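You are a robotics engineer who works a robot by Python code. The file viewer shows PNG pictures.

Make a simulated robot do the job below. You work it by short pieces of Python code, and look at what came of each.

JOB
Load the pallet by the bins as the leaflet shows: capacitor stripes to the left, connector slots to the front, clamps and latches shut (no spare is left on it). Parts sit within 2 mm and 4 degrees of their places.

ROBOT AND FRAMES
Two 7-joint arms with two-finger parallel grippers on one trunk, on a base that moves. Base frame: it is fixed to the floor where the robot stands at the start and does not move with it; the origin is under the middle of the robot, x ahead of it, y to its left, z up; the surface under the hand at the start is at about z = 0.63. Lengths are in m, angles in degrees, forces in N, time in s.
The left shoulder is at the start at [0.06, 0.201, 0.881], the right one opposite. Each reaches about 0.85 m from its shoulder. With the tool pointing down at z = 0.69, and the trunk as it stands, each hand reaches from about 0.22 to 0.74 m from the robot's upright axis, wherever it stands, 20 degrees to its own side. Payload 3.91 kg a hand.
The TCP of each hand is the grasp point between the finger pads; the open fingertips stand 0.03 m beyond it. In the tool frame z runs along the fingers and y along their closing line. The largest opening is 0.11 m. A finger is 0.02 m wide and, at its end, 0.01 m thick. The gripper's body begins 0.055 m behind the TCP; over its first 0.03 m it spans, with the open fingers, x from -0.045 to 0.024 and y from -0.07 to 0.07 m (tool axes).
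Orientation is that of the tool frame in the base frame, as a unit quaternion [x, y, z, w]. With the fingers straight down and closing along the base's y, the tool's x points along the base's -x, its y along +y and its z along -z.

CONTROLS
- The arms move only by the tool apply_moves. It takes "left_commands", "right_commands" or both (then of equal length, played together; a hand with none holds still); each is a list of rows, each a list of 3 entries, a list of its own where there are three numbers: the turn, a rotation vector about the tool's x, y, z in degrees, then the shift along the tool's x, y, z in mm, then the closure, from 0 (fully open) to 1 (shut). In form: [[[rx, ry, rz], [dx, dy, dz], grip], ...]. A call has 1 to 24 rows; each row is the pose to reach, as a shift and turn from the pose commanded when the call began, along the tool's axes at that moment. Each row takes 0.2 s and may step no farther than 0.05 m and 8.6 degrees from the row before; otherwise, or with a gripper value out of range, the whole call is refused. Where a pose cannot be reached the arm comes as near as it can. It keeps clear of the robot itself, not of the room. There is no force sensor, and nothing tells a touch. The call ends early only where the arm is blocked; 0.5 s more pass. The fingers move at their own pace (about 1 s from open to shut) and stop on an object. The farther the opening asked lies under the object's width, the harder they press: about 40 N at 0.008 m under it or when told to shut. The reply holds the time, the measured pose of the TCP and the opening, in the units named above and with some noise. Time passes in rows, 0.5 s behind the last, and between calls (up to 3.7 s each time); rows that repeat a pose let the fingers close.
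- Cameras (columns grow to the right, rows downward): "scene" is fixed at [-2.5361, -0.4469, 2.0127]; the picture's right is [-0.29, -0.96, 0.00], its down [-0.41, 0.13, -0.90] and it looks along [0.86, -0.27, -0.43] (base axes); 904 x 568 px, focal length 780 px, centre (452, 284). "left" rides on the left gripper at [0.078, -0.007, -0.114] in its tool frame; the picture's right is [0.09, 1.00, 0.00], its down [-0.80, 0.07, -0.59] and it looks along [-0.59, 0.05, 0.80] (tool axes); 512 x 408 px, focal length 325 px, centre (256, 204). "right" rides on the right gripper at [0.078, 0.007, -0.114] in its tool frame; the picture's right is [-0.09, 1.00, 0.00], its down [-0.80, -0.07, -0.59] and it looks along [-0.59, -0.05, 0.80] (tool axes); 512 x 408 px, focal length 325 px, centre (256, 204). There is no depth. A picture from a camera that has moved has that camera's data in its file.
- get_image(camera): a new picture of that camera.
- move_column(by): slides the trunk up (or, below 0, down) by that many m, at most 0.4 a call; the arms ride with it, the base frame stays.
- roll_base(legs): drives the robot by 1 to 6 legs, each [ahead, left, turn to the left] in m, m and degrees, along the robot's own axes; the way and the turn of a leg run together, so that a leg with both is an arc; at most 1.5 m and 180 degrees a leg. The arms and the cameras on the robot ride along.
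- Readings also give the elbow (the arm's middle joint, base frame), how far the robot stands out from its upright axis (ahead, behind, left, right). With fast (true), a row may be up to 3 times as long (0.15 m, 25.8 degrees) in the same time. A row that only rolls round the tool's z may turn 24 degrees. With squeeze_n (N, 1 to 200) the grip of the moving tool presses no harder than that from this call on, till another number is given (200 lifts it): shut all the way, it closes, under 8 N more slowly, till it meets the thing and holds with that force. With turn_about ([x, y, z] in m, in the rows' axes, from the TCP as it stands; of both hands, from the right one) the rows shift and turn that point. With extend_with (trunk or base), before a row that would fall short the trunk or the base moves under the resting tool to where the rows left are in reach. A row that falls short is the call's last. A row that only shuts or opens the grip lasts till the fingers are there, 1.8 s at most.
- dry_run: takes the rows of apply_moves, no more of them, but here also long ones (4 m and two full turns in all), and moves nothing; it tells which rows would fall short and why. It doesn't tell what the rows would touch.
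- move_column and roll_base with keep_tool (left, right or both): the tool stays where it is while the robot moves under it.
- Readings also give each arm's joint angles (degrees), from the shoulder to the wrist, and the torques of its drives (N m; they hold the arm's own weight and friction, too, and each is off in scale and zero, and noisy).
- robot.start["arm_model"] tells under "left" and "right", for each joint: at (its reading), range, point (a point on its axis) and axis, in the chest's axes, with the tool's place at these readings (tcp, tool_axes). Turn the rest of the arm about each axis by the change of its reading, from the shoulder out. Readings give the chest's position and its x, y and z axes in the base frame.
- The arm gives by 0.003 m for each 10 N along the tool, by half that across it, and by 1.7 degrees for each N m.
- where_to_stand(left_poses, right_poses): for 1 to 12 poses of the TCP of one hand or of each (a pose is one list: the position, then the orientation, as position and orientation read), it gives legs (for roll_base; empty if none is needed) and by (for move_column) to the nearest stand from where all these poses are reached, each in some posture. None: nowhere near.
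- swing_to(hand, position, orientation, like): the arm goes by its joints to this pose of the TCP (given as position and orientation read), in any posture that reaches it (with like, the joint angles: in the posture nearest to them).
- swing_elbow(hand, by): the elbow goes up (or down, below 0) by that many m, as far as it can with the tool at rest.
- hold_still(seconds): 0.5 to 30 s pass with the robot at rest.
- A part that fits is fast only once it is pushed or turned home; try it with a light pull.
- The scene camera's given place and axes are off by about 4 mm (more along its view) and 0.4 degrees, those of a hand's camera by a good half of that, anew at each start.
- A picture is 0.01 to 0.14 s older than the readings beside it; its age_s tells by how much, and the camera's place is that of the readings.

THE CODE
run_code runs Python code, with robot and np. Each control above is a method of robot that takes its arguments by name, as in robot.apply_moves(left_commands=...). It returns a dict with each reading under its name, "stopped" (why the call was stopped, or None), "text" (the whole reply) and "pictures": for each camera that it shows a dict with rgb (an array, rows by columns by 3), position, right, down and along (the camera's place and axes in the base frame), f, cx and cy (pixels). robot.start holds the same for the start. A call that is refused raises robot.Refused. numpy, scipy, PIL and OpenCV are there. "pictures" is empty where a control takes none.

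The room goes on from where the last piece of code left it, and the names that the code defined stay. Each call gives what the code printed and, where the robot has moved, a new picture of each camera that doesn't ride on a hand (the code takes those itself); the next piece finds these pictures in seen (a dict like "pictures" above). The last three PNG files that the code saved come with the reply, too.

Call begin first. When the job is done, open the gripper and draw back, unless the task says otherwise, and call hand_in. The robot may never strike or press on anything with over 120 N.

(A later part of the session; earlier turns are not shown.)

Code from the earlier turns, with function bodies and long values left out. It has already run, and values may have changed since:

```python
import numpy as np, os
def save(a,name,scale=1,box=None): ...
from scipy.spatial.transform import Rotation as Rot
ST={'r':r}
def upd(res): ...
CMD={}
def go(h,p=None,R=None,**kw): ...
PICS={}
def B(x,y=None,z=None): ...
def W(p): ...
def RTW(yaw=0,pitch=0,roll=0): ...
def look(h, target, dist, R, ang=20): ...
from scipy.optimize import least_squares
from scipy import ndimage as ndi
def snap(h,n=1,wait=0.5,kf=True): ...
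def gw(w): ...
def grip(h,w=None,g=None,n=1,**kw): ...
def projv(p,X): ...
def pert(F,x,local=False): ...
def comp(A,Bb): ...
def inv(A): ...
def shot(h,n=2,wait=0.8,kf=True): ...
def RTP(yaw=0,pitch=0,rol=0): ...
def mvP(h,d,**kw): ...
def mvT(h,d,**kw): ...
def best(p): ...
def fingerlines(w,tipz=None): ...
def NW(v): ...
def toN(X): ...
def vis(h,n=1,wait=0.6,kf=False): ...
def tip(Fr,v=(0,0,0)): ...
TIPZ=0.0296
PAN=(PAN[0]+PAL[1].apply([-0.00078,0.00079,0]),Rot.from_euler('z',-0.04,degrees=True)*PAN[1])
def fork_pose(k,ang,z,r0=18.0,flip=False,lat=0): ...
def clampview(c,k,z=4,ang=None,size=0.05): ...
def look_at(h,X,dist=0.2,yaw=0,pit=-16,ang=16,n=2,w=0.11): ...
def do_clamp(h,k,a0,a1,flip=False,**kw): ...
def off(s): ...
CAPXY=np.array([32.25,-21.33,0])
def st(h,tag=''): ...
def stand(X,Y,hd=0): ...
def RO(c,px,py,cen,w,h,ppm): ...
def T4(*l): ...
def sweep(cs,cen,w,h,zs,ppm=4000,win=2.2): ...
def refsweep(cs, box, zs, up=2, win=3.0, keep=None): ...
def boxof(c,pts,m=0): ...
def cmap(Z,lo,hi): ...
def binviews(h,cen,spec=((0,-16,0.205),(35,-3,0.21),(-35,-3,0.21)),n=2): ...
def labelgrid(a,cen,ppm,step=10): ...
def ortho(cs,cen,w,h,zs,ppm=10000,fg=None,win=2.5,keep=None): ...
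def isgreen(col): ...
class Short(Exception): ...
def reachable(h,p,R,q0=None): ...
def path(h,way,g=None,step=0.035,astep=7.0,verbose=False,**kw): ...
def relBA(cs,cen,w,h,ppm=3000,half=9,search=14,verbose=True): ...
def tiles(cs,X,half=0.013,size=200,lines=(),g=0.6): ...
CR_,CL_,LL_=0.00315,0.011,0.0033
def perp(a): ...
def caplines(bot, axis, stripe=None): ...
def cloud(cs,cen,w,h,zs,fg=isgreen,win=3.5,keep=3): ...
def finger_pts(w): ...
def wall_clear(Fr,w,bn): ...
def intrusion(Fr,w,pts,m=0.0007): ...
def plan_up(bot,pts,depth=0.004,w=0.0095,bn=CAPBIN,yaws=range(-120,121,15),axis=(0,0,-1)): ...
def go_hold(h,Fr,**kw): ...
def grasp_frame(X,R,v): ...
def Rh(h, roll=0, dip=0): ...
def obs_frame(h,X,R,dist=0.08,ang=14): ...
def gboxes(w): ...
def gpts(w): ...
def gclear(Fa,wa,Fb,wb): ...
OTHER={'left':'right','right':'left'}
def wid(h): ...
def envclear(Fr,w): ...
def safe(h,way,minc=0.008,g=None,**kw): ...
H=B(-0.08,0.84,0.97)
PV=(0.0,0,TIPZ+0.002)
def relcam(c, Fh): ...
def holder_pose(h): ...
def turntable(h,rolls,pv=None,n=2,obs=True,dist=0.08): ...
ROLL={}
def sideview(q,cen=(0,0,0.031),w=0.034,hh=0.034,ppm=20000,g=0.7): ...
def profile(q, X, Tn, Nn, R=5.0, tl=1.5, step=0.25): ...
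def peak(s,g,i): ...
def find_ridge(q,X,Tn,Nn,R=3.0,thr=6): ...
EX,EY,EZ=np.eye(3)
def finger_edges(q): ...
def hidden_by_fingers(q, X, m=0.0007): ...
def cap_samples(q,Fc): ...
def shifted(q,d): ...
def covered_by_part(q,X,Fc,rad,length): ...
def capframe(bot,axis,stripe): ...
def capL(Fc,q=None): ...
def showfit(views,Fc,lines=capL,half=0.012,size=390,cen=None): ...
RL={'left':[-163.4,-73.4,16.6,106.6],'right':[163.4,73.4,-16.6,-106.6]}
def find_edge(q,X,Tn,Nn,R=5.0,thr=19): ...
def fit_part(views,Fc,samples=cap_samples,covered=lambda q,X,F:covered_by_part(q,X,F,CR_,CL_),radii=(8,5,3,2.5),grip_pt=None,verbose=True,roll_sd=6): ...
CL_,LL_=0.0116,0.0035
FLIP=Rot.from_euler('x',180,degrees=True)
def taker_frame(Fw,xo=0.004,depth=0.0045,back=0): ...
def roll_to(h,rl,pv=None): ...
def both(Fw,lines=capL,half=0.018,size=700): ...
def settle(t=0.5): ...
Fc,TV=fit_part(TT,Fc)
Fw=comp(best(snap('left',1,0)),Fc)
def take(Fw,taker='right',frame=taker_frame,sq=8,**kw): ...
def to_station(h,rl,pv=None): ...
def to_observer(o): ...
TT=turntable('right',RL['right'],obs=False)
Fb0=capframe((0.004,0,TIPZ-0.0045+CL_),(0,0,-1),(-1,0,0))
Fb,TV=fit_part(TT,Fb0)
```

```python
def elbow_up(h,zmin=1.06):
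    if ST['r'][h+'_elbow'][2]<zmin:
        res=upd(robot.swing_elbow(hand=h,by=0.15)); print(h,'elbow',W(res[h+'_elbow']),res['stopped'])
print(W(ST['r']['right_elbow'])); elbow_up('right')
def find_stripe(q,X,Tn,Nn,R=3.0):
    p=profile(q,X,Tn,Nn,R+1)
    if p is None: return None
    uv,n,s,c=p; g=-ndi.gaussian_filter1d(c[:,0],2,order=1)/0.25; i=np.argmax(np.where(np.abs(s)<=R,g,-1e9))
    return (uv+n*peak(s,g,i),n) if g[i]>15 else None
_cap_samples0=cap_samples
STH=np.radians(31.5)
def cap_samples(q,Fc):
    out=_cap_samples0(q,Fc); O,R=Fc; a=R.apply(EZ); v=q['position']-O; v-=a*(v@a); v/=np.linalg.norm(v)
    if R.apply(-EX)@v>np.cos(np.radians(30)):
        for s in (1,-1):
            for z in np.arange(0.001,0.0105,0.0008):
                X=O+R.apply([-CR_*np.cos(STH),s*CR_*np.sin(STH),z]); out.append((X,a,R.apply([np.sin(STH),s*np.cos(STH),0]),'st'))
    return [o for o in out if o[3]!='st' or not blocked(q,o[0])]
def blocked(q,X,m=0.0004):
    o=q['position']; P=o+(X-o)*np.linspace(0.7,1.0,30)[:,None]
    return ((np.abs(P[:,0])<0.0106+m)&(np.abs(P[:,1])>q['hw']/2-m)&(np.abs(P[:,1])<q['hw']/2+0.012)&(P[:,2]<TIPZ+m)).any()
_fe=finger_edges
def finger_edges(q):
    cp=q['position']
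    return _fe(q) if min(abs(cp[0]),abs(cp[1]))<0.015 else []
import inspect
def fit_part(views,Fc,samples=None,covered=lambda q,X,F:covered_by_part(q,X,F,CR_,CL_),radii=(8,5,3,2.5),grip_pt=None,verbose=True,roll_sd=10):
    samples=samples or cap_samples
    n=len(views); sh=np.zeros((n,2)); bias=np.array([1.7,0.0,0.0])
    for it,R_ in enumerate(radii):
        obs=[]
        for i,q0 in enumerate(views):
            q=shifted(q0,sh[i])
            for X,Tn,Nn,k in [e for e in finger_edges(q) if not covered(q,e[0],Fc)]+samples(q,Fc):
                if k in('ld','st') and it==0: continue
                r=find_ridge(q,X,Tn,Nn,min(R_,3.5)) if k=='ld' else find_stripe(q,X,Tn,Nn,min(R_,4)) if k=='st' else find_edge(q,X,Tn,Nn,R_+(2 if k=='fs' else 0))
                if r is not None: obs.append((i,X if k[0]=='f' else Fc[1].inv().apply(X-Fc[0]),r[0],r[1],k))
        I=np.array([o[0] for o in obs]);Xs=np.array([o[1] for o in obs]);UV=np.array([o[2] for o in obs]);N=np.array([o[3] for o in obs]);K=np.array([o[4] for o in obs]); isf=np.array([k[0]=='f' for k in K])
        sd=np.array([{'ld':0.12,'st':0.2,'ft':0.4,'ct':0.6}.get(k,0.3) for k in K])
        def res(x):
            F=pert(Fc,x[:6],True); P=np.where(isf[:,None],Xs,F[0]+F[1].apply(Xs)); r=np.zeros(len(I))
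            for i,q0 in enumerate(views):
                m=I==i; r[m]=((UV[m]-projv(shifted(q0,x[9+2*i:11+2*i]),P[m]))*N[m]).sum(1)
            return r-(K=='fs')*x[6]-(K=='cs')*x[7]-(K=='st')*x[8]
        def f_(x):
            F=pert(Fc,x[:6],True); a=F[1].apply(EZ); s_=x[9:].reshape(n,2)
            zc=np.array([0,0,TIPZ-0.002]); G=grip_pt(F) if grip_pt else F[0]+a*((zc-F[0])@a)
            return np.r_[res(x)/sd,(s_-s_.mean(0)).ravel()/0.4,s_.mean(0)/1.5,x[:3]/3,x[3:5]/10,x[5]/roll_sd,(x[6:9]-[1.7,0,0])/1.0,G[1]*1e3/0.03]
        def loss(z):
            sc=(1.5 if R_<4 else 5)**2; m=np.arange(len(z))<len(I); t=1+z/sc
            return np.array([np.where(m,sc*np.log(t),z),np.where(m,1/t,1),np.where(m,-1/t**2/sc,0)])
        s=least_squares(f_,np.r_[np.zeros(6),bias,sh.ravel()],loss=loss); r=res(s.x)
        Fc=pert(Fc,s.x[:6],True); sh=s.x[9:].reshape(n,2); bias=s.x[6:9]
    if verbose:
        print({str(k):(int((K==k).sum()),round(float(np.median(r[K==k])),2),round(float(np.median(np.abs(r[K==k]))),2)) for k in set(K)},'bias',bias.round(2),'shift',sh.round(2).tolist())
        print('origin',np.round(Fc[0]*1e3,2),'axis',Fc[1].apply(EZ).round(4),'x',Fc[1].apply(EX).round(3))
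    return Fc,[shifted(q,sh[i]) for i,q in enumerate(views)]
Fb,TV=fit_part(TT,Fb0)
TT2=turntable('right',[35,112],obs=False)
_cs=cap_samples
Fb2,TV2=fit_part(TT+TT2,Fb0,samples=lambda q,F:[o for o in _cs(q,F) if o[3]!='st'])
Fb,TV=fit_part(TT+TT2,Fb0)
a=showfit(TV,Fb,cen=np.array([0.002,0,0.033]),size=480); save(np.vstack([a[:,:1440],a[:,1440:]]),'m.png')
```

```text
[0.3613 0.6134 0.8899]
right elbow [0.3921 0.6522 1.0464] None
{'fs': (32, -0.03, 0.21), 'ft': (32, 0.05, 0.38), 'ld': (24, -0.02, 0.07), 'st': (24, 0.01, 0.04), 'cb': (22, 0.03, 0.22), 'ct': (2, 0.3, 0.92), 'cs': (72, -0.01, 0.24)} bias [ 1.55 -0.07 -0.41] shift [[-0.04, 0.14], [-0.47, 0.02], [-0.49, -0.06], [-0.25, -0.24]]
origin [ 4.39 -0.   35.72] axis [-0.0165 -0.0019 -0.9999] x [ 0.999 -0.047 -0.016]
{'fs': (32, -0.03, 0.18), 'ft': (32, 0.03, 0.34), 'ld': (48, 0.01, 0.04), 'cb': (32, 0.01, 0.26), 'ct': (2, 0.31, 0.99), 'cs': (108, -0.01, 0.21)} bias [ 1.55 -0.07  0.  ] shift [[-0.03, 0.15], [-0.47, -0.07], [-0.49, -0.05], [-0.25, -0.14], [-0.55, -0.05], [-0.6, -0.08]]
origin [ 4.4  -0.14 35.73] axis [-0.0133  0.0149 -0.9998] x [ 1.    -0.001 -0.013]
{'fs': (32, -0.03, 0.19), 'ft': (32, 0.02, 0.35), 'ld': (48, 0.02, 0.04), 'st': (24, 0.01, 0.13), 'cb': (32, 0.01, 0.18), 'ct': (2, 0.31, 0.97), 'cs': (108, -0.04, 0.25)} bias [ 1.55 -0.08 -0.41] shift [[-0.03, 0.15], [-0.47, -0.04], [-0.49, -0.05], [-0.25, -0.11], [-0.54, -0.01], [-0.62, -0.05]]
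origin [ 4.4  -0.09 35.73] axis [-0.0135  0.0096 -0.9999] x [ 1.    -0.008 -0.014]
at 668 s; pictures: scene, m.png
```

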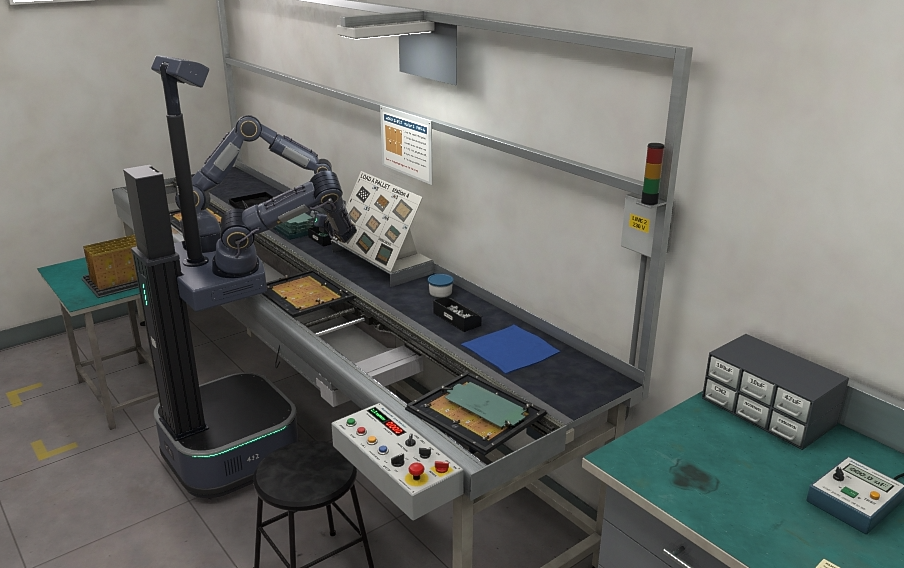

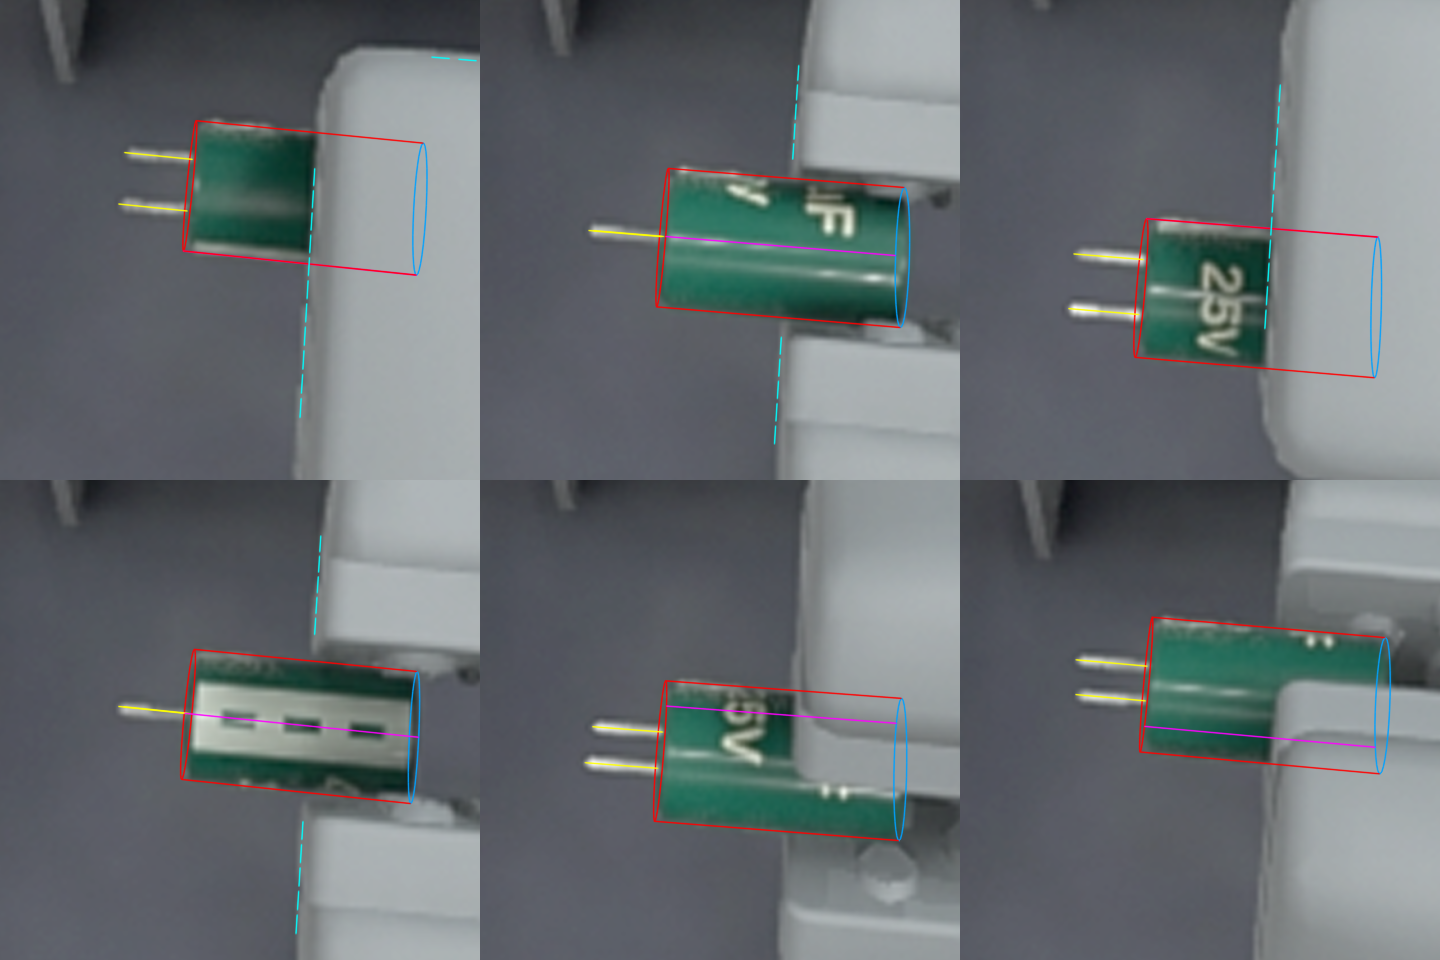

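```python
def finger_edges(q):
    cp=q['position']
    if min(abs(cp[0]),abs(cp[1]))>0.015: return []
    out=_fe(q)
    if abs(cp[0])>abs(cp[1]):
        for sy in (1,-1):
            for z in np.arange(0.020,0.0281,0.0007): out.append((np.array([np.sign(cp[0])*0.0098,sy*(q['hw']/2+0.0007),z]),EZ,-sy*EY,'fi'))
    return out
_cap_samples1=cap_samples
def cap_samples(q,Fc):
    out=_cap_samples1(q,Fc); O,R=Fc; a=R.apply(EZ); v=q['position']-O; v-=a*(v@a); v/=np.linalg.norm(v); u=np.cross(a,v)
    if abs(R.apply(EX)@u)*0.0025<0.00025:
        out+=[o for o in [(O-a*z,a,u,'ld') for z in np.arange(0.0008,0.0031,0.0004)] if not hidden_by_fingers(q,o[0])]
    return out
SD={'ld':0.12,'st':0.3,'ft':0.4,'ct':0.6,'fi':0.25,'cs':0.45}
def fit_part(views,Fc,samples=None,covered=lambda q,X,F:covered_by_part(q,X,F,CR_,CL_),radii=(8,5,3,2.5),grip_pt=None,verbose=True,roll_sd=10):
    samples=samples or cap_samples
    n=len(views); sh=np.zeros((n,2)); b0=np.array([1.7,0,0,0.]); bias=b0.copy(); BK=('fs','cs','st','fi')
    for it,R_ in enumerate(radii):
        obs=[]
        for i,q0 in enumerate(views):
            q=shifted(q0,sh[i])
            for X,Tn,Nn,k in [e for e in finger_edges(q) if e[3]=='fi' or not covered(q,e[0],Fc)]+samples(q,Fc):
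                if k in('ld','st','fi') and it==0: continue
                r=find_ridge(q,X,Tn,Nn,min(R_,3.5)) if k=='ld' else find_stripe(q,X,Tn,Nn,min(R_,3.5)) if k in('st','fi') else find_edge(q,X,Tn,Nn,R_+(2 if k=='fs' else 0))
                if r is not None: obs.append((i,X if k[0]=='f' else Fc[1].inv().apply(X-Fc[0]),r[0],r[1],k))
        I=np.array([o[0] for o in obs]);Xs=np.array([o[1] for o in obs]);UV=np.array([o[2] for o in obs]);N=np.array([o[3] for o in obs]);K=np.array([o[4] for o in obs]); isf=np.array([k[0]=='f' for k in K])
        sd=np.array([SD.get(k,0.3) for k in K]); KB=np.array([K==k for k in BK]).T*1.0
        def res(x):
            F=pert(Fc,x[:6],True); P=np.where(isf[:,None],Xs,F[0]+F[1].apply(Xs)); r=np.zeros(len(I))
            for i,q0 in enumerate(views):
                m=I==i; r[m]=((UV[m]-projv(shifted(q0,x[10+2*i:12+2*i]),P[m]))*N[m]).sum(1)
            return r-KB@x[6:10]
        def f_(x):
            F=pert(Fc,x[:6],True); a=F[1].apply(EZ); s_=x[10:].reshape(n,2)
            zc=np.array([0,0,TIPZ-0.002]); G=grip_pt(F) if grip_pt else F[0]+a*((zc-F[0])@a)
            return np.r_[res(x)/sd,(s_-s_.mean(0)).ravel()/0.4,s_.mean(0)/1.5,x[:3]/3,x[3:5]/10,x[5]/roll_sd,(x[6:10]-b0)/1.0,G[1]*1e3/0.2]
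        def loss(z):
            sc=(1.5 if R_<4 else 5)**2; m=np.arange(len(z))<len(I); t=1+z/sc
            return np.array([np.where(m,sc*np.log(t),z),np.where(m,1/t,1),np.where(m,-1/t**2/sc,0)])
        s=least_squares(f_,np.r_[np.zeros(6),bias,sh.ravel()],loss=loss); r=res(s.x)
        Fc=pert(Fc,s.x[:6],True); sh=s.x[10:].reshape(n,2); bias=s.x[6:10]
    if verbose:
        print({str(k):(int((K==k).sum()),round(float(np.median(np.abs(r[K==k]))),2)) for k in set(K)},'bias',bias.round(2),'shift',sh.round(2).tolist())
        print('origin',np.round(Fc[0]*1e3,2),'axis',Fc[1].apply(EZ).round(4),'x',Fc[1].apply(EX).round(3),'lead tips',np.round((Fc[0]-Fc[1].apply(EZ)*LL_)*1e3,2))
    return Fc,[shifted(q,sh[i]) for i,q in enumerate(views)]
Fb1,TV=fit_part(TT,Fb0); Fb,TV=fit_part(TT+TT2,Fb0)
```

```text
{'fs': (32, 0.19), 'ft': (32, 0.36), 'ld': (36, 0.07), 'st': (24, 0.04), 'cb': (22, 0.23), 'fi': (48, 0.16), 'ct': (2, 0.93), 'cs': (72, 0.34)} bias [ 1.55 -0.11 -0.41 -0.25] shift [[-0.04, 0.14], [-0.48, 0.09], [-0.48, -0.05], [-0.25, -0.14]]
origin [ 4.39  0.   35.71] axis [-0.0157 -0.0009 -0.9999] x [ 1.    -0.005 -0.016] lead tips [ 4.45  0.01 39.21]
{'fs': (32, 0.19), 'ft': (32, 0.35), 'ld': (60, 0.05), 'st': (24, 0.07), 'cb': (32, 0.17), 'fi': (48, 0.16), 'ct': (2, 0.93), 'cs': (108, 0.34)} bias [ 1.55 -0.11 -0.4  -0.25] shift [[-0.03, 0.15], [-0.48, 0.09], [-0.49, -0.05], [-0.25, -0.14], [-0.55, 0.08], [-0.63, 0.04]]
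origin [ 4.4   0.   35.73] axis [-0.0123  0.0034 -0.9999] x [ 1.     0.002 -0.012] lead tips [ 4.44 -0.01 39.23]
at 668 s; pictures: none, as the robot has not moved
```

```python
Fo=CMD['left']
safe('left',[(Fo[0]+B(-0.15,-0.05,0.08),Fo[1]),(B(-0.32,0.78,1.02),RTW(0,0))],g=0)
roll_to('right',16.6)
safe('right',[(H+B(0.12,-0.02,0.02),Rh('right',0,35)),(B(0.12,0.82,0.95),RTW(90,0))],step=0.025,verbose=True); elbow_up('right',1.15)
stand(0.0,0.26)
def site_frame(xy,s,dz=0): return NW(xy+off(s)+[0,0,dz]),PAN[1]
def tool_for(Fpart_w,Fin): return comp(Fpart_w,inv(Fin))
S=(0,1)
go('right',*tool_for(site_frame(CAPXY,S,60),Fb),step=0.02); snap('right')
go('right',*tool_for(site_frame(CAPXY,S,20),Fb),step=0.01,verbose=True)
def part_err(h,Fin,xy,s,n=1,wait=0.6,tag=''):
    c=vis(h,n,wait); Fw=comp(c['tool'],Fin); e=toN(Fw[0]-Fw[1].apply(EZ)*LL_)-xy-off(s); r=(PAN[1].inv()*Fw[1]).as_rotvec(degrees=True)
    print(tag,'tips',np.round(e,2),'rot',np.round(r,2),'n',len(c.get('e',[])),'w',c['w']); return e,r,c
part_err('right',Fb,CAPXY,S)
for by in (-0.001,-0.001,-0.002,-0.0005,0.004):
    try:
        res=upd(robot.move_column(by=by)); part_err('right',Fb,CAPXY,S,tag=str(by))
    except Exception as e: print(by,e)
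```

```text
right at [0.1192 0.8203 0.9511] w 0.0057 q [10.1, 28.9, 21.8, 106.3, -37.3, 56.4, -56.8]
base [ 0.0018  0.2609 -0.4   ] None
right at [0.164  0.7268 0.8158] w 0.0057 q [6.8, 49.4, 13.2, 102.7, -48.7, 40.4, -48.0]
 tips [ 0.42  0.2  16.38] rot [0.12 0.22 0.26] n 81 w 0.0057
-0.001 tips [ 0.38  0.42 15.09] rot [0.13 0.23 0.25] n 81 w 0.0057
-0.001 tips [-0.25 -0.02 13.81] rot [0.12 0.22 0.26] n 80 w 0.0057
-0.002 tips [ 0.44  0.21 12.19] rot [0.14 0.23 0.26] n 76 w 0.0057
-0.0005 tips [-0.27  0.27 11.49] rot [0.12 0.21 0.28] n 77 w 0.0057
0.004 tips [ 0.59  0.22 15.69] rot [0.14 0.23 0.25] n 80 w 0.0057
at 691 s; pictures: scene
```

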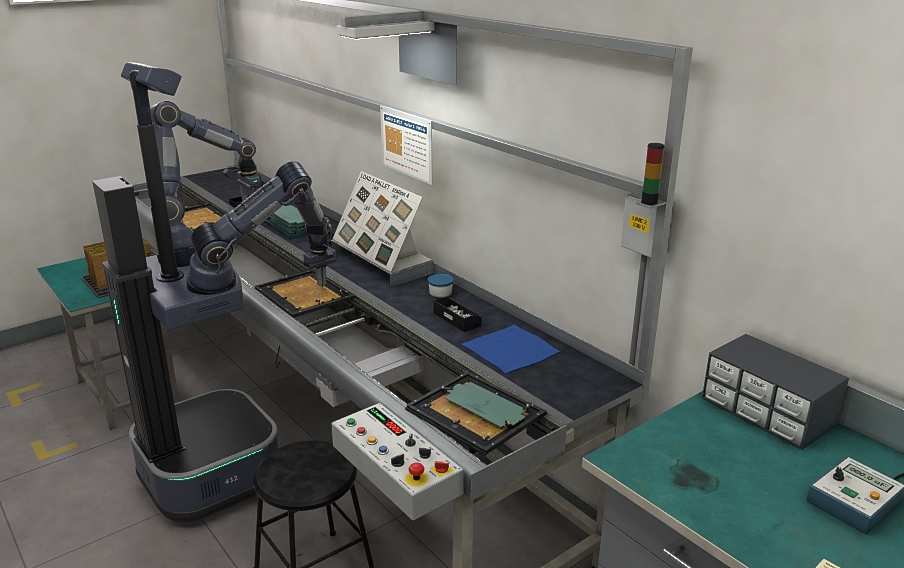

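```python
CMD['right']=(CMD['right'][0]+[0,0,-0.0005],CMD['right'][1])
for k in range(3):
    mvP('right',(0,0,-1)); part_err('right',Fb,CAPXY,S,tag='A'); mvP('right',(0,0,1)); part_err('right',Fb,CAPXY,S,tag='B')
for k in range(12):
    mvP('right',(0,0,-0.1)); part_err('right',Fb,CAPXY,S,wait=0.5,tag='z-.1')
```

```text
A tips [-0.12  0.31 14.01] rot [0.12 0.23 0.26] n 81 w 0.0057
B tips [-0.04 -0.27 15.39] rot [0.13 0.24 0.25] n 80 w 0.0057
A tips [-0.04 -0.29 14.41] rot [0.14 0.24 0.25] n 80 w 0.0057
B tips [-0.07  0.05 15.17] rot [0.13 0.22 0.26] n 80 w 0.0057
A tips [ 0.   -0.55 14.46] rot [0.12 0.24 0.25] n 80 w 0.0057
B tips [-0.02 -0.19 15.24] rot [0.13 0.23 0.25] n 80 w 0.0057
z-.1 tips [-0.02 -0.2  15.23] rot [0.13 0.22 0.25] n 80 w 0.0057
z-.1 tips [-0.01 -0.2  15.23] rot [0.12 0.22 0.26] n 80 w 0.0057
z-.1 tips [-0.03 -0.2  15.24] rot [0.13 0.23 0.26] n 80 w 0.0057
z-.1 tips [-0.03 -0.2  15.23] rot [0.13 0.23 0.26] n 80 w 0.0057
z-.1 tips [-0.02 -0.2  15.24] rot [0.13 0.22 0.25] n 80 w 0.0057
z-.1 tips [-0.01 -0.2  15.22] rot [0.12 0.22 0.26] n 80 w 0.0057
z-.1 tips [-0.   -0.21 15.23] rot [0.12 0.22 0.26] n 80 w 0.0057
z-.1 tips [-0.02 -0.21 15.24] rot [0.13 0.22 0.25] n 80 w 0.0057
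z-.1 tips [ 0.02 -0.26 14.35] rot [0.16 0.24 0.24] n 80 w 0.0057
z-.1 tips [ 0.   -0.27 14.31] rot [0.15 0.25 0.24] n 80 w 0.0057
z-.1 tips [-0.   -0.27 14.3 ] rot [0.15 0.24 0.24] n 80 w 0.0057
z-.1 tips [ 0.01 -0.27 14.31] rot [0.15 0.24 0.24] n 80 w 0.0057
at 708 s; pictures: scene
```

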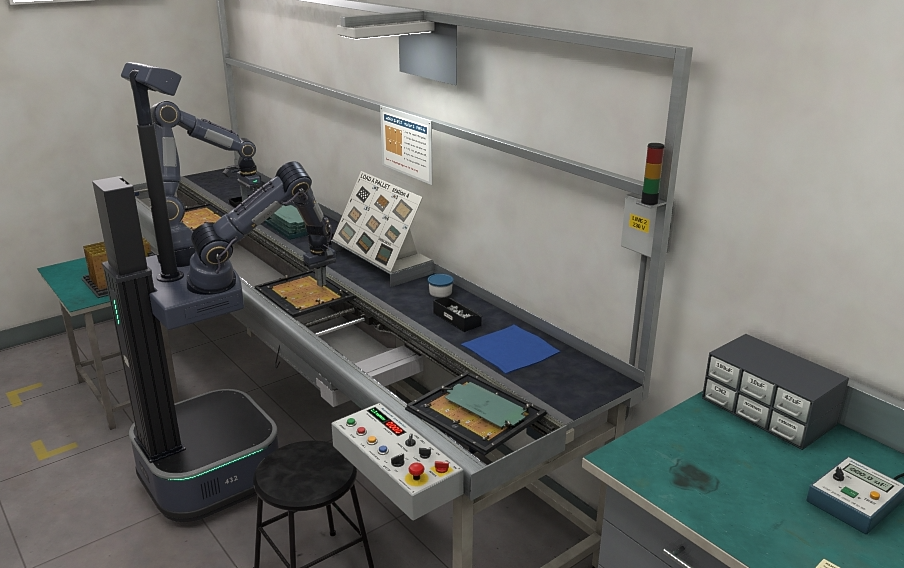

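```python
def servo(h,Fin,xy,s,ztip,tol=0.15,tries=6,rot=True):
    for k in range(tries):
        e,r,c=part_err(h,Fin,xy,s,tag='  servo')
        # fold the vision result into the tracked command, with some smoothing
        a=0.7 if k==0 and rot else 0.35
        dp=tip(c['tool'])-tip(CMD[h]); CMD[h]=(CMD[h][0]+a*dp,CMD[h][1])
        if rot and k==0: CMD[h]=(CMD[h][0],c['tool'][1]); 
        if np.hypot(*e[:2])<tol and abs(e[2]-ztip)<0.45: return e,r,c
        Ft=tool_for(site_frame(xy,s,ztip+LL_*1e3),Fin)
        if not(rot and k==0): Ft=(site_frame(xy,s,ztip+LL_*1e3)[0]-CMD[h][1].apply(Fin[0]),CMD[h][1])
        if np.linalg.norm(Ft[0]-CMD[h][0])<0.001: path(h,[(Ft[0]+[0,0,0.0013],Ft[1]),(Ft[0]+[0,0,0.0013],Ft[1]),Ft])
        else: go(h,*Ft,step=0.004)
    return part_err(h,Fin,xy,s,tag='  servo end')
e,r,c=servo('right',Fb,CAPXY,S,2.0,0.2)
c=vis('right',3); Fw=comp(c['tool'],Fb)
def holes(s):
    t=np.linspace(0,2*np.pi,17); return [(np.array([NW(CAPXY+off(s)+[k*1.25+0.5*np.cos(a),0.5*np.sin(a),0]) for a in t]),(0,255,255)) for k in (1,-1)]
ims=[tiles([c],Fw[0],0.009,500,capL(Fw,c),g=0.8)]
LV=[]
for yaw in (-90,-45):
    R=RTP(yaw,42); Fo=(look('left',NW(CAPXY+off(S)+[0,0,2]),0.2,R,17),R); print(toN(tip(Fo)),gclear(Fo,0.11,CMD['right'],0.006),reachable('left',*Fo))
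    safe('left',[(Fo[0]+B(-0.06,-0.0,0.06),R),Fo],g=0); q=vis('left',3,0.8,kf=True); LV.append(q); print(len(q['e']),np.median(q['e']))
    ims.append(tiles([q],Fw[0],0.009,500,capL(Fw,q)+holes(S),g=0.8))
    safe('left',[(Fo[0]+B(-0.06,-0.0,0.06),R)])
part_err('right',Fb,CAPXY,S)
save(np.hstack(ims),'m.png')
```

```text
servo tips [-0.   -0.27 14.31] rot [0.15 0.24 0.24] n 80 w 0.0057
  servo tips [-0.1  -0.11  1.95] rot [ 0.05  0.26 -0.23] n 65 w 0.0057
[14.9384 62.7148 50.5025] 0.0 (np.True_, array([  0.2114,  69.384 ,  29.8145,  90.8497, -19.8702,  19.06  , -60.7232]))
REFUSED clearance hands 0.0 env 36.7
Traceback (most recent call last):
  File "code92", line 23, in <module>
    safe('left',[(Fo[0]+B(-0.06,-0.0,0.06),R),Fo],g=0); q=vis('left',3,0.8,kf=True); LV.append(q); print(len(q['e']),np.median(q['e']))
    ~~~~^^^^^^^^^^^^^^^^^^^^^^^^^^^^^^^^^^^^^^^^^^^^^^
  File "code81", line 30, in safe
    if cl<minc or en<0.008: print('REFUSED clearance hands %.1f env %.1f'%(cl*1e3,en*1e3)); raise Short()
                                                                                            ^^^^^^^^^^^^^
Short
at 711 s; pictures: scene
```

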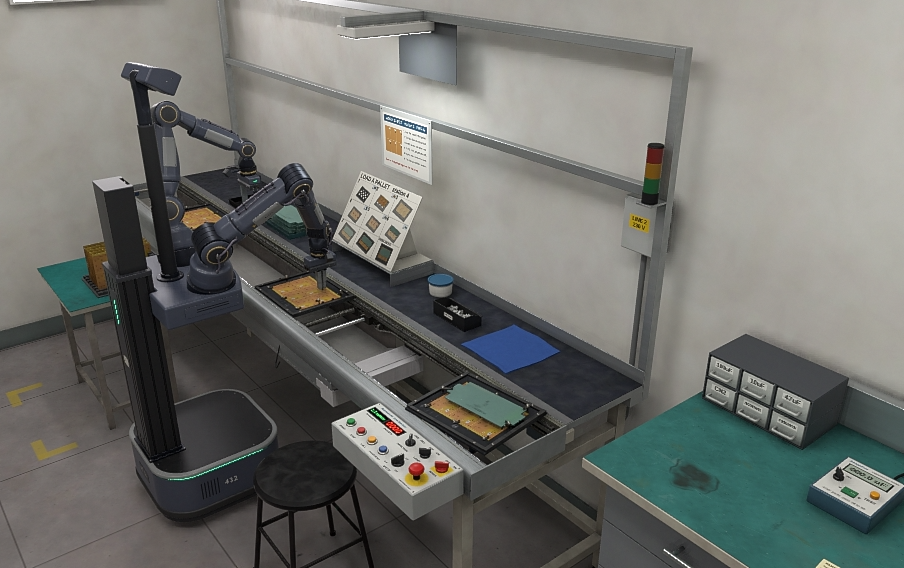

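```python
ims=ims[:1]; LV=[]
for yaw in (-90,-45):
    for dist in (0.21,0.22,0.23,0.24,0.25,0.26):
        R=RTP(yaw,48); Fo=(look('left',NW(CAPXY+off(S)+[0,0,2]),dist,R,14),R)
        if gclear(Fo,0.05,CMD['right'],0.006)>0.015: break
    print(dist,toN(tip(Fo)),gclear(Fo,0.05,CMD['right'],0.006),reachable('left',*Fo))
    grip('left',0.05)
    safe('left',[(Fo[0]+B(-0.08,-0.0,0.06),R),Fo],g=gw(0.05)); q=vis('left',3,0.8,kf=True); LV.append(q); print(len(q['e']),np.median(q['e']))
    ims.append(tiles([q],Fw[0],0.009,500,capL(Fw,q)+holes(S),g=0.8))
    safe('left',[(Fo[0]+B(-0.08,-0.0,0.06),R)])
part_err('right',Fb,CAPXY,S)
save(np.hstack(ims),'m.png')
```

```text
0.26 [-38.2867  62.7344  86.0378] 0.015644691751154436 (np.True_, array([ 13.4909,  64.3737,  36.9656,  97.6778, -14.2827,  21.2928, -72.4114]))
left width 0.0501 None
70 0.09287451152464052
0.26 [-22.5241  10.7261  86.0686] 0.0030449509414591743 (np.True_, array([-13.5752,  58.3462,  22.6289, 124.221 ,  24.0421, -40.797 , -54.8299]))
left width 0.0501 None
REFUSED clearance hands 0.0 env 71.6
Traceback (most recent call last):
  File "code93", line 9, in <module>
    safe('left',[(Fo[0]+B(-0.08,-0.0,0.06),R),Fo],g=gw(0.05)); q=vis('left',3,0.8,kf=True); LV.append(q); print(len(q['e']),np.median(q['e']))
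    ~~~~^^^^^^^^^^^^^^^^^^^^^^^^^^^^^^^^^^^^^^^^^^^^^^^^^^^^^
  File "code81", line 30, in safe
    if cl<minc or en<0.008: print('REFUSED clearance hands %.1f env %.1f'%(cl*1e3,en*1e3)); raise Short()
                                                                                            ^^^^^^^^^^^^^
Short
at 722 s; pictures: scene
```

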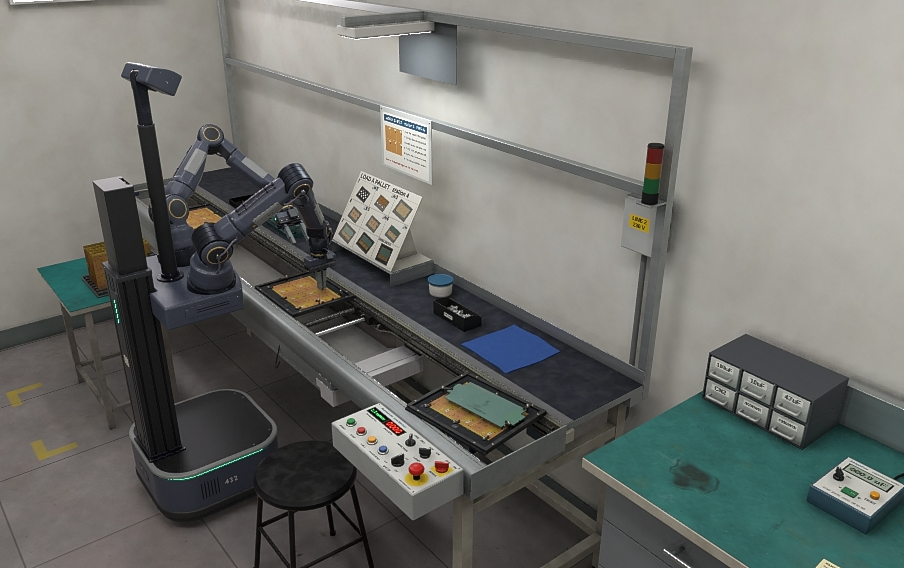

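```python
e,r,c=part_err('right',Fb,CAPXY,S,3); Fw=comp(c['tool'],Fb)
q=LV[0]
save(np.vstack([np.hstack([tiles([c],Fw[0],0.009,600,capL(Fw,c),g=0.8),tiles([q],Fw[0],0.009,600,capL(Fw,q)+holes(S),g=0.8)]),np.hstack([tiles([c],Fw[0],0.009,600,g=0.8),tiles([q],Fw[0],0.009,600,g=0.8)])]),'m.png')
```

```text
tips [-0.   -0.04  2.  ] rot [ 0.06  0.27 -0.24] n 65 w 0.0057
at 723 s; pictures: scene, m.png
```

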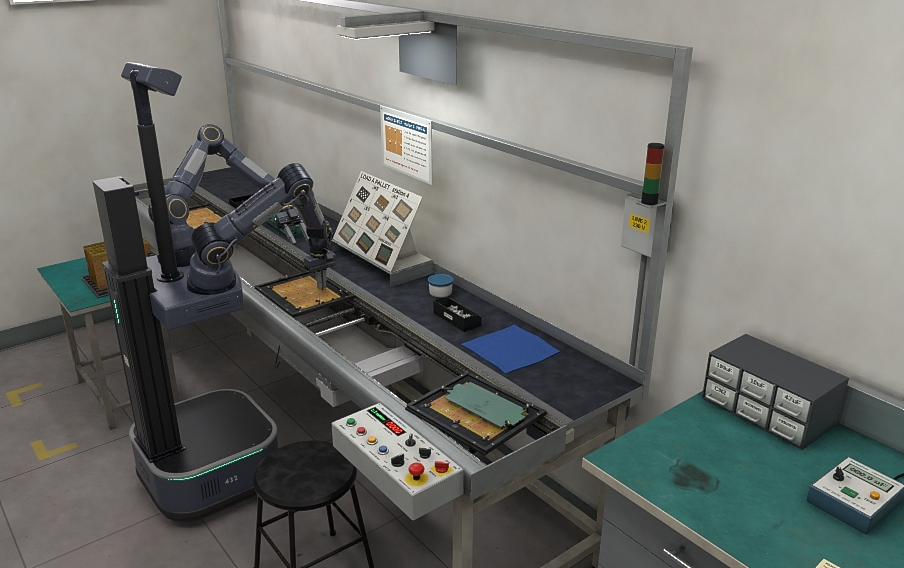

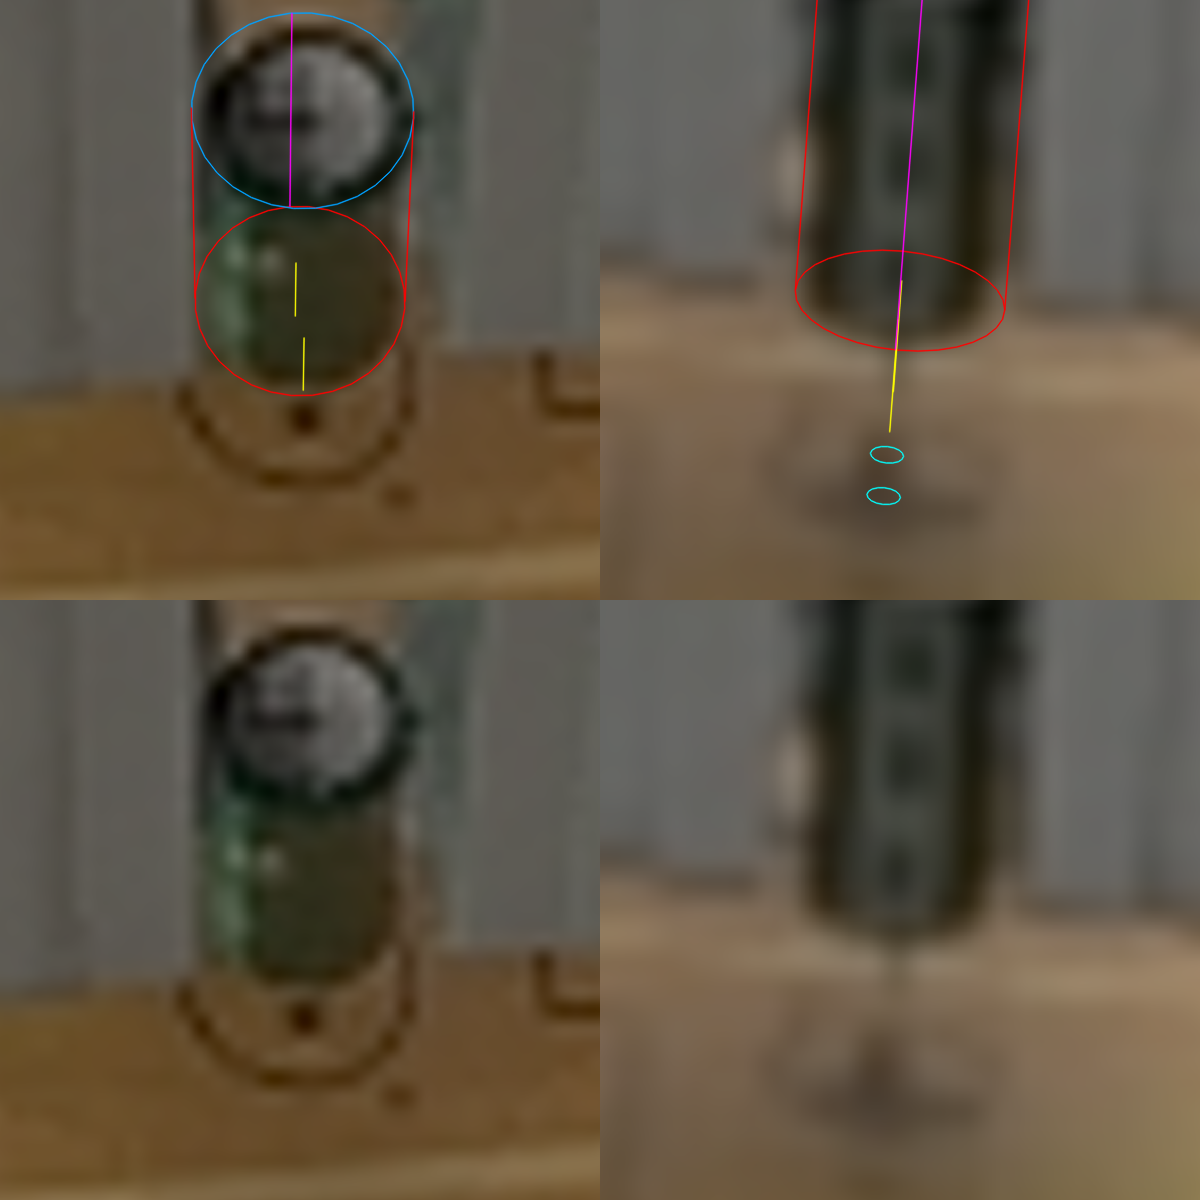

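```python
def feed(h,Fin,xy,s,ztip,dxy=(0,0),step=0.01):
    Ft=(site_frame(xy+[dxy[0],dxy[1],0],s,ztip+LL_*1e3)[0]-CMD[h][1].apply(Fin[0]),CMD[h][1]); go(h,*Ft,step=step)
    out=part_err(h,Fin,xy,s,tag='feed %.1f'%ztip); print('     torques',ST['r'][h+'_joint torques']); return out
e,r,c=servo('right',Fb,CAPXY,S,0.8,0.18,rot=False)
print(ST['r']['right_joint torques'])
e,r,c=feed('right',Fb,CAPXY,S,-0.9)
Fw=comp(c['tool'],Fb); save(tiles([c],Fw[0],0.009,600,capL(Fw,c),g=0.8),'m.png')
```

```text
servo tips [ 0.01 -0.04  1.99] rot [ 0.06  0.26 -0.24] n 65 w 0.0057
  servo tips [0.17 0.18 0.58] rot [ 0.05  0.24 -0.23] n 61 w 0.0057
  servo tips [ 0.43 -0.13  0.62] rot [ 0.04  0.23 -0.22] n 60 w 0.0057
  servo tips [-0.14  0.21  0.7 ] rot [ 0.05  0.25 -0.24] n 61 w 0.0057
  servo tips [ 0.15 -0.08  0.73] rot [ 0.04  0.24 -0.24] n 61 w 0.0057
[-7.68, -16.18, 1.76, -3.75, -0.05, -0.19, -0.08]
feed -0.9 tips [-0.46 -0.02 -1.01] rot [ 0.04  0.24 -0.23] n 60 w 0.0057
     torques [-7.75, -16.92, 1.78, -3.68, -0.02, -0.11, -0.09]
at 731 s; pictures: scene, m.png
```

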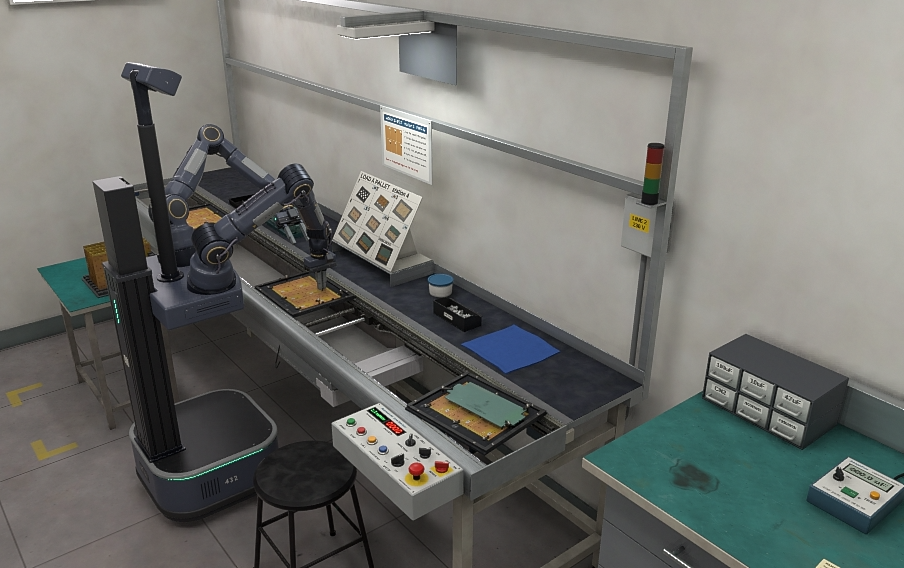

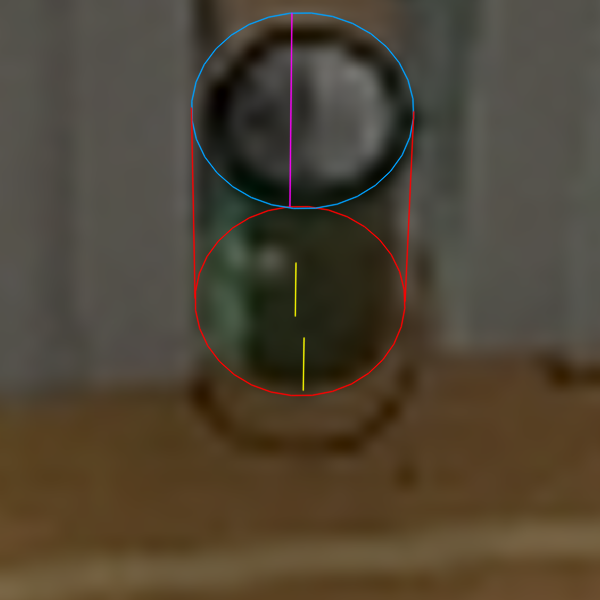

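```python
o=[]
for z in (-2.0,-3.1,-4.2):
    e,r,c=feed('right',Fb,CAPXY,S,z); Fw=comp(c['tool'],Fb); o.append(tiles([c],Fw[0],0.009,500,capL(Fw,c),g=0.7))
save(np.hstack(o),'m.png')
```

```text
feed -2.0 tips [-0.3  -0.31 -1.6 ] rot [ 0.08  0.24 -0.18] n 60 w 0.0057
     torques [-7.69, -16.37, 1.83, -3.45, 0.01, -0.07, -0.08]
feed -3.1 tips [-0.21 -0.3  -3.13] rot [ 0.05  0.25 -0.2 ] n 60 w 0.0057
     torques [-7.72, -16.68, 1.79, -3.66, -0.03, -0.13, -0.1]
feed -4.2 tips [-0.2  -0.18 -3.41] rot [ 0.09  0.24 -0.18] n 60 w 0.0057
     torques [-7.29, -15.46, 1.5, -2.78, 0.01, 0.06, -0.09]
at 734 s; pictures: scene, m.png
```

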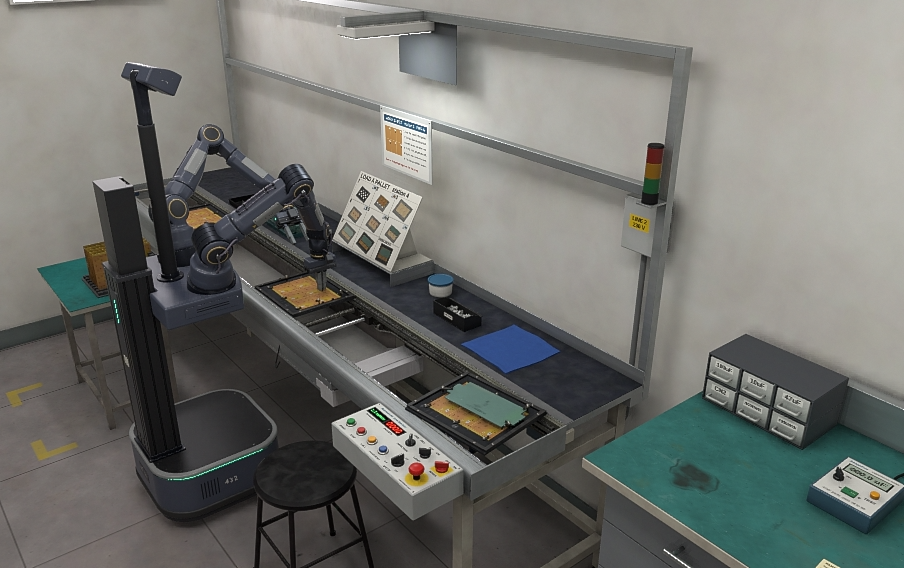

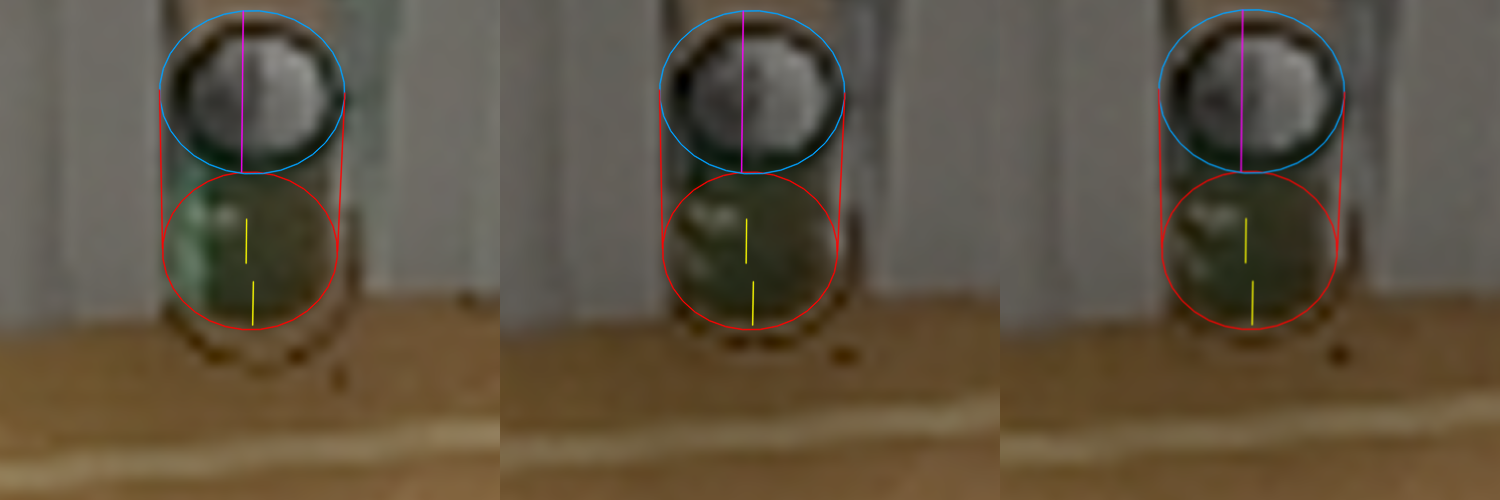

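```python
o=[]
for z in (-5.3,-3.5,-2.0):
    e,r,c=feed('right',Fb,CAPXY,S,z,(0.2,0.2)); Fw=comp(c['tool'],Fb); o.append(tiles([c],Fw[0],0.009,500,capL(Fw,c),g=0.7))
save(np.hstack(o),'m.png')
```

```text
feed -5.3 tips [-0.07 -0.2  -3.54] rot [ 0.05  0.29 -0.19] n 60 w 0.0057
     torques [-6.45, -14.93, 0.91, -3.25, -0.16, 0.04, -0.09]
feed -3.5 tips [ 0.14  0.24 -3.21] rot [ 0.03  0.24 -0.29] n 60 w 0.0057
     torques [-7.83, -16.83, 1.75, -3.88, -0.06, -0.18, -0.1]
feed -2.0 tips [ 0.08 -0.28 -1.78] rot [ 0.07  0.26 -0.25] n 60 w 0.0057
     torques [-7.73, -16.24, 1.75, -3.63, -0.04, -0.14, -0.08]
at 737 s; pictures: scene, m.png
```

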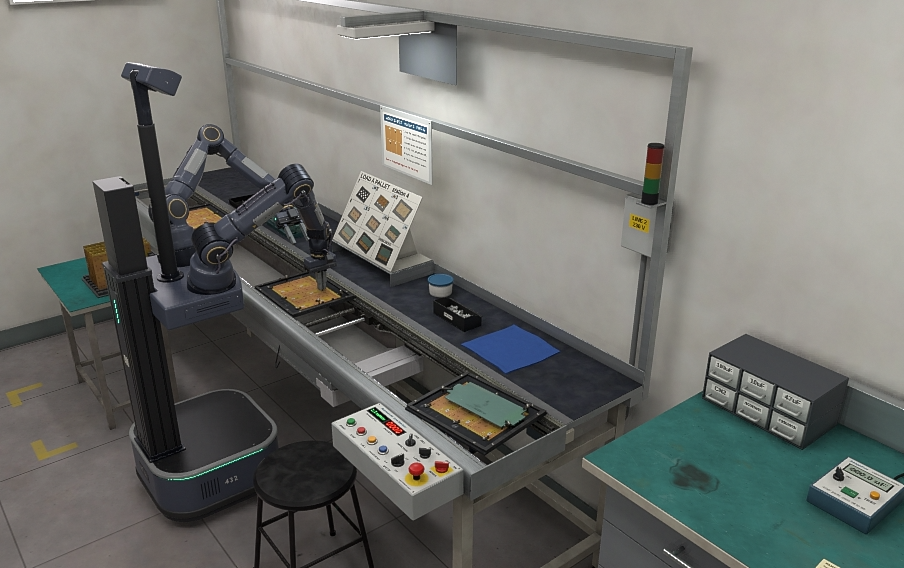

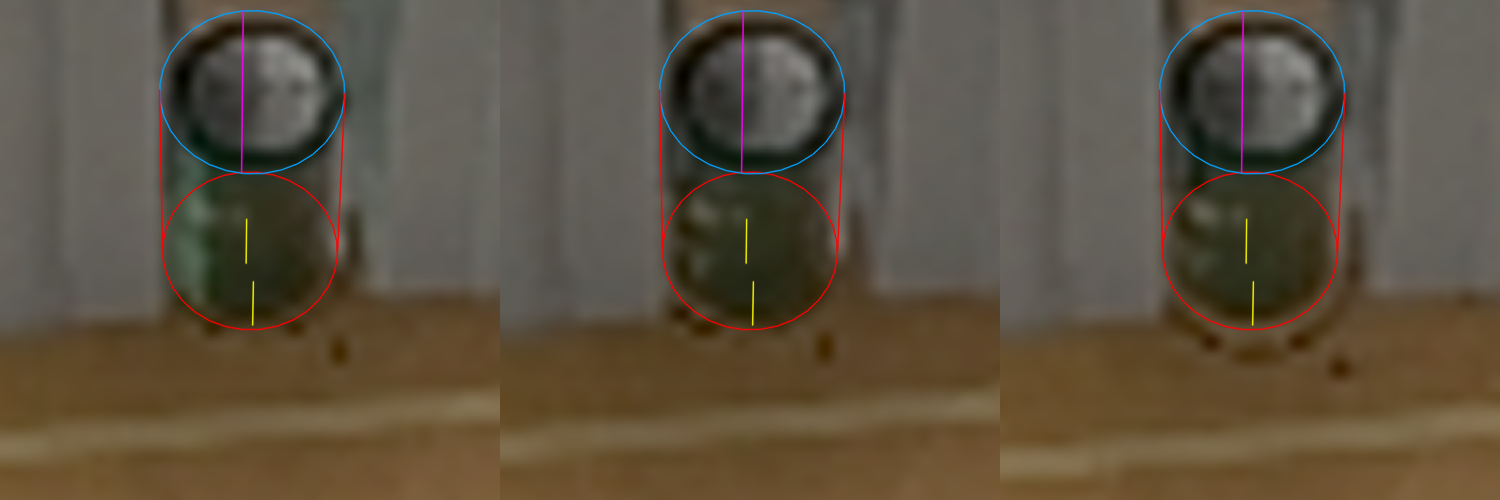

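```python
def release(h,w):
    grip(h,w); settle(); mvP(h,(0,0,12),step=0.003); mvP(h,(0,0,60),step=0.02)
e,r,c=feed('right',Fb,CAPXY,S,-3.9,(0.1,0.1))
release('right',0.012)
safe('left',[(B(-0.3,0.68,1.0),RTW(0,0))],g=0)
def inspect_cap(s,h='right',specs=((-90,15),(0,-14)),size=450):
    o=[];cs=[]
    for yaw,pit in specs:
        q=look_at(h,NW(CAPXY+off(s)+[0,0,5]),0.19,yaw,pit,17,3); F=site_frame(CAPXY,s); cs.append(q)
        o+=[tiles([q],F[0]+[0,0,0.005],0.009,size,capL(F,q),g=0.7),tiles([q],F[0]+[0,0,0.005],0.009,size,g=0.7)]
    return np.hstack(o),cs
a,cs=inspect_cap(S,size=380); save(a,'m.png')
```

```text
feed -3.9 tips [-0.38 -0.18 -3.54] rot [ 0.05  0.25 -0.27] n 60 w 0.0057
     torques [-7.72, -16.68, 1.74, -3.66, -0.04, -0.14, -0.09]
right width 0.0119 None
STOP None [] [ -3.3 -42.6  17.6] [31.6, 73.9, 64.6, 99.1, -88.3, 95.4, -172.4]
Traceback (most recent call last):
  File "code98", line 10, in inspect_cap
    q=look_at(h,NW(CAPXY+off(s)+[0,0,5]),0.19,yaw,pit,17,3); F=site_frame(CAPXY,s); cs.append(q)
  File "code63", line 5, in look_at
    R=RTP(yaw,pit); go(h,look(h,X,dist,R,ang),R,g=gw(w),verbose=False); return vis(h,n,1.0,kf=True)
                    ~~^^^^^^^^^^^^^^^^^^^^^^^^^^^^^^^^^^^^^^^^^^^^^^^^
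  File "code3", line 50, in go
    return path(h,[(np.array(p,float),R)],**kw)
  File "code73", line 18, in path
    print('STOP',res['stopped'],odd,np.round(W(pm-p0)*1e3,1),res[h+'_joint angles']); settle(); sync(h); raise Short()
                                                                                                         ^^^^^^^^^^^^^
Short
at 753 s; pictures: scene
```

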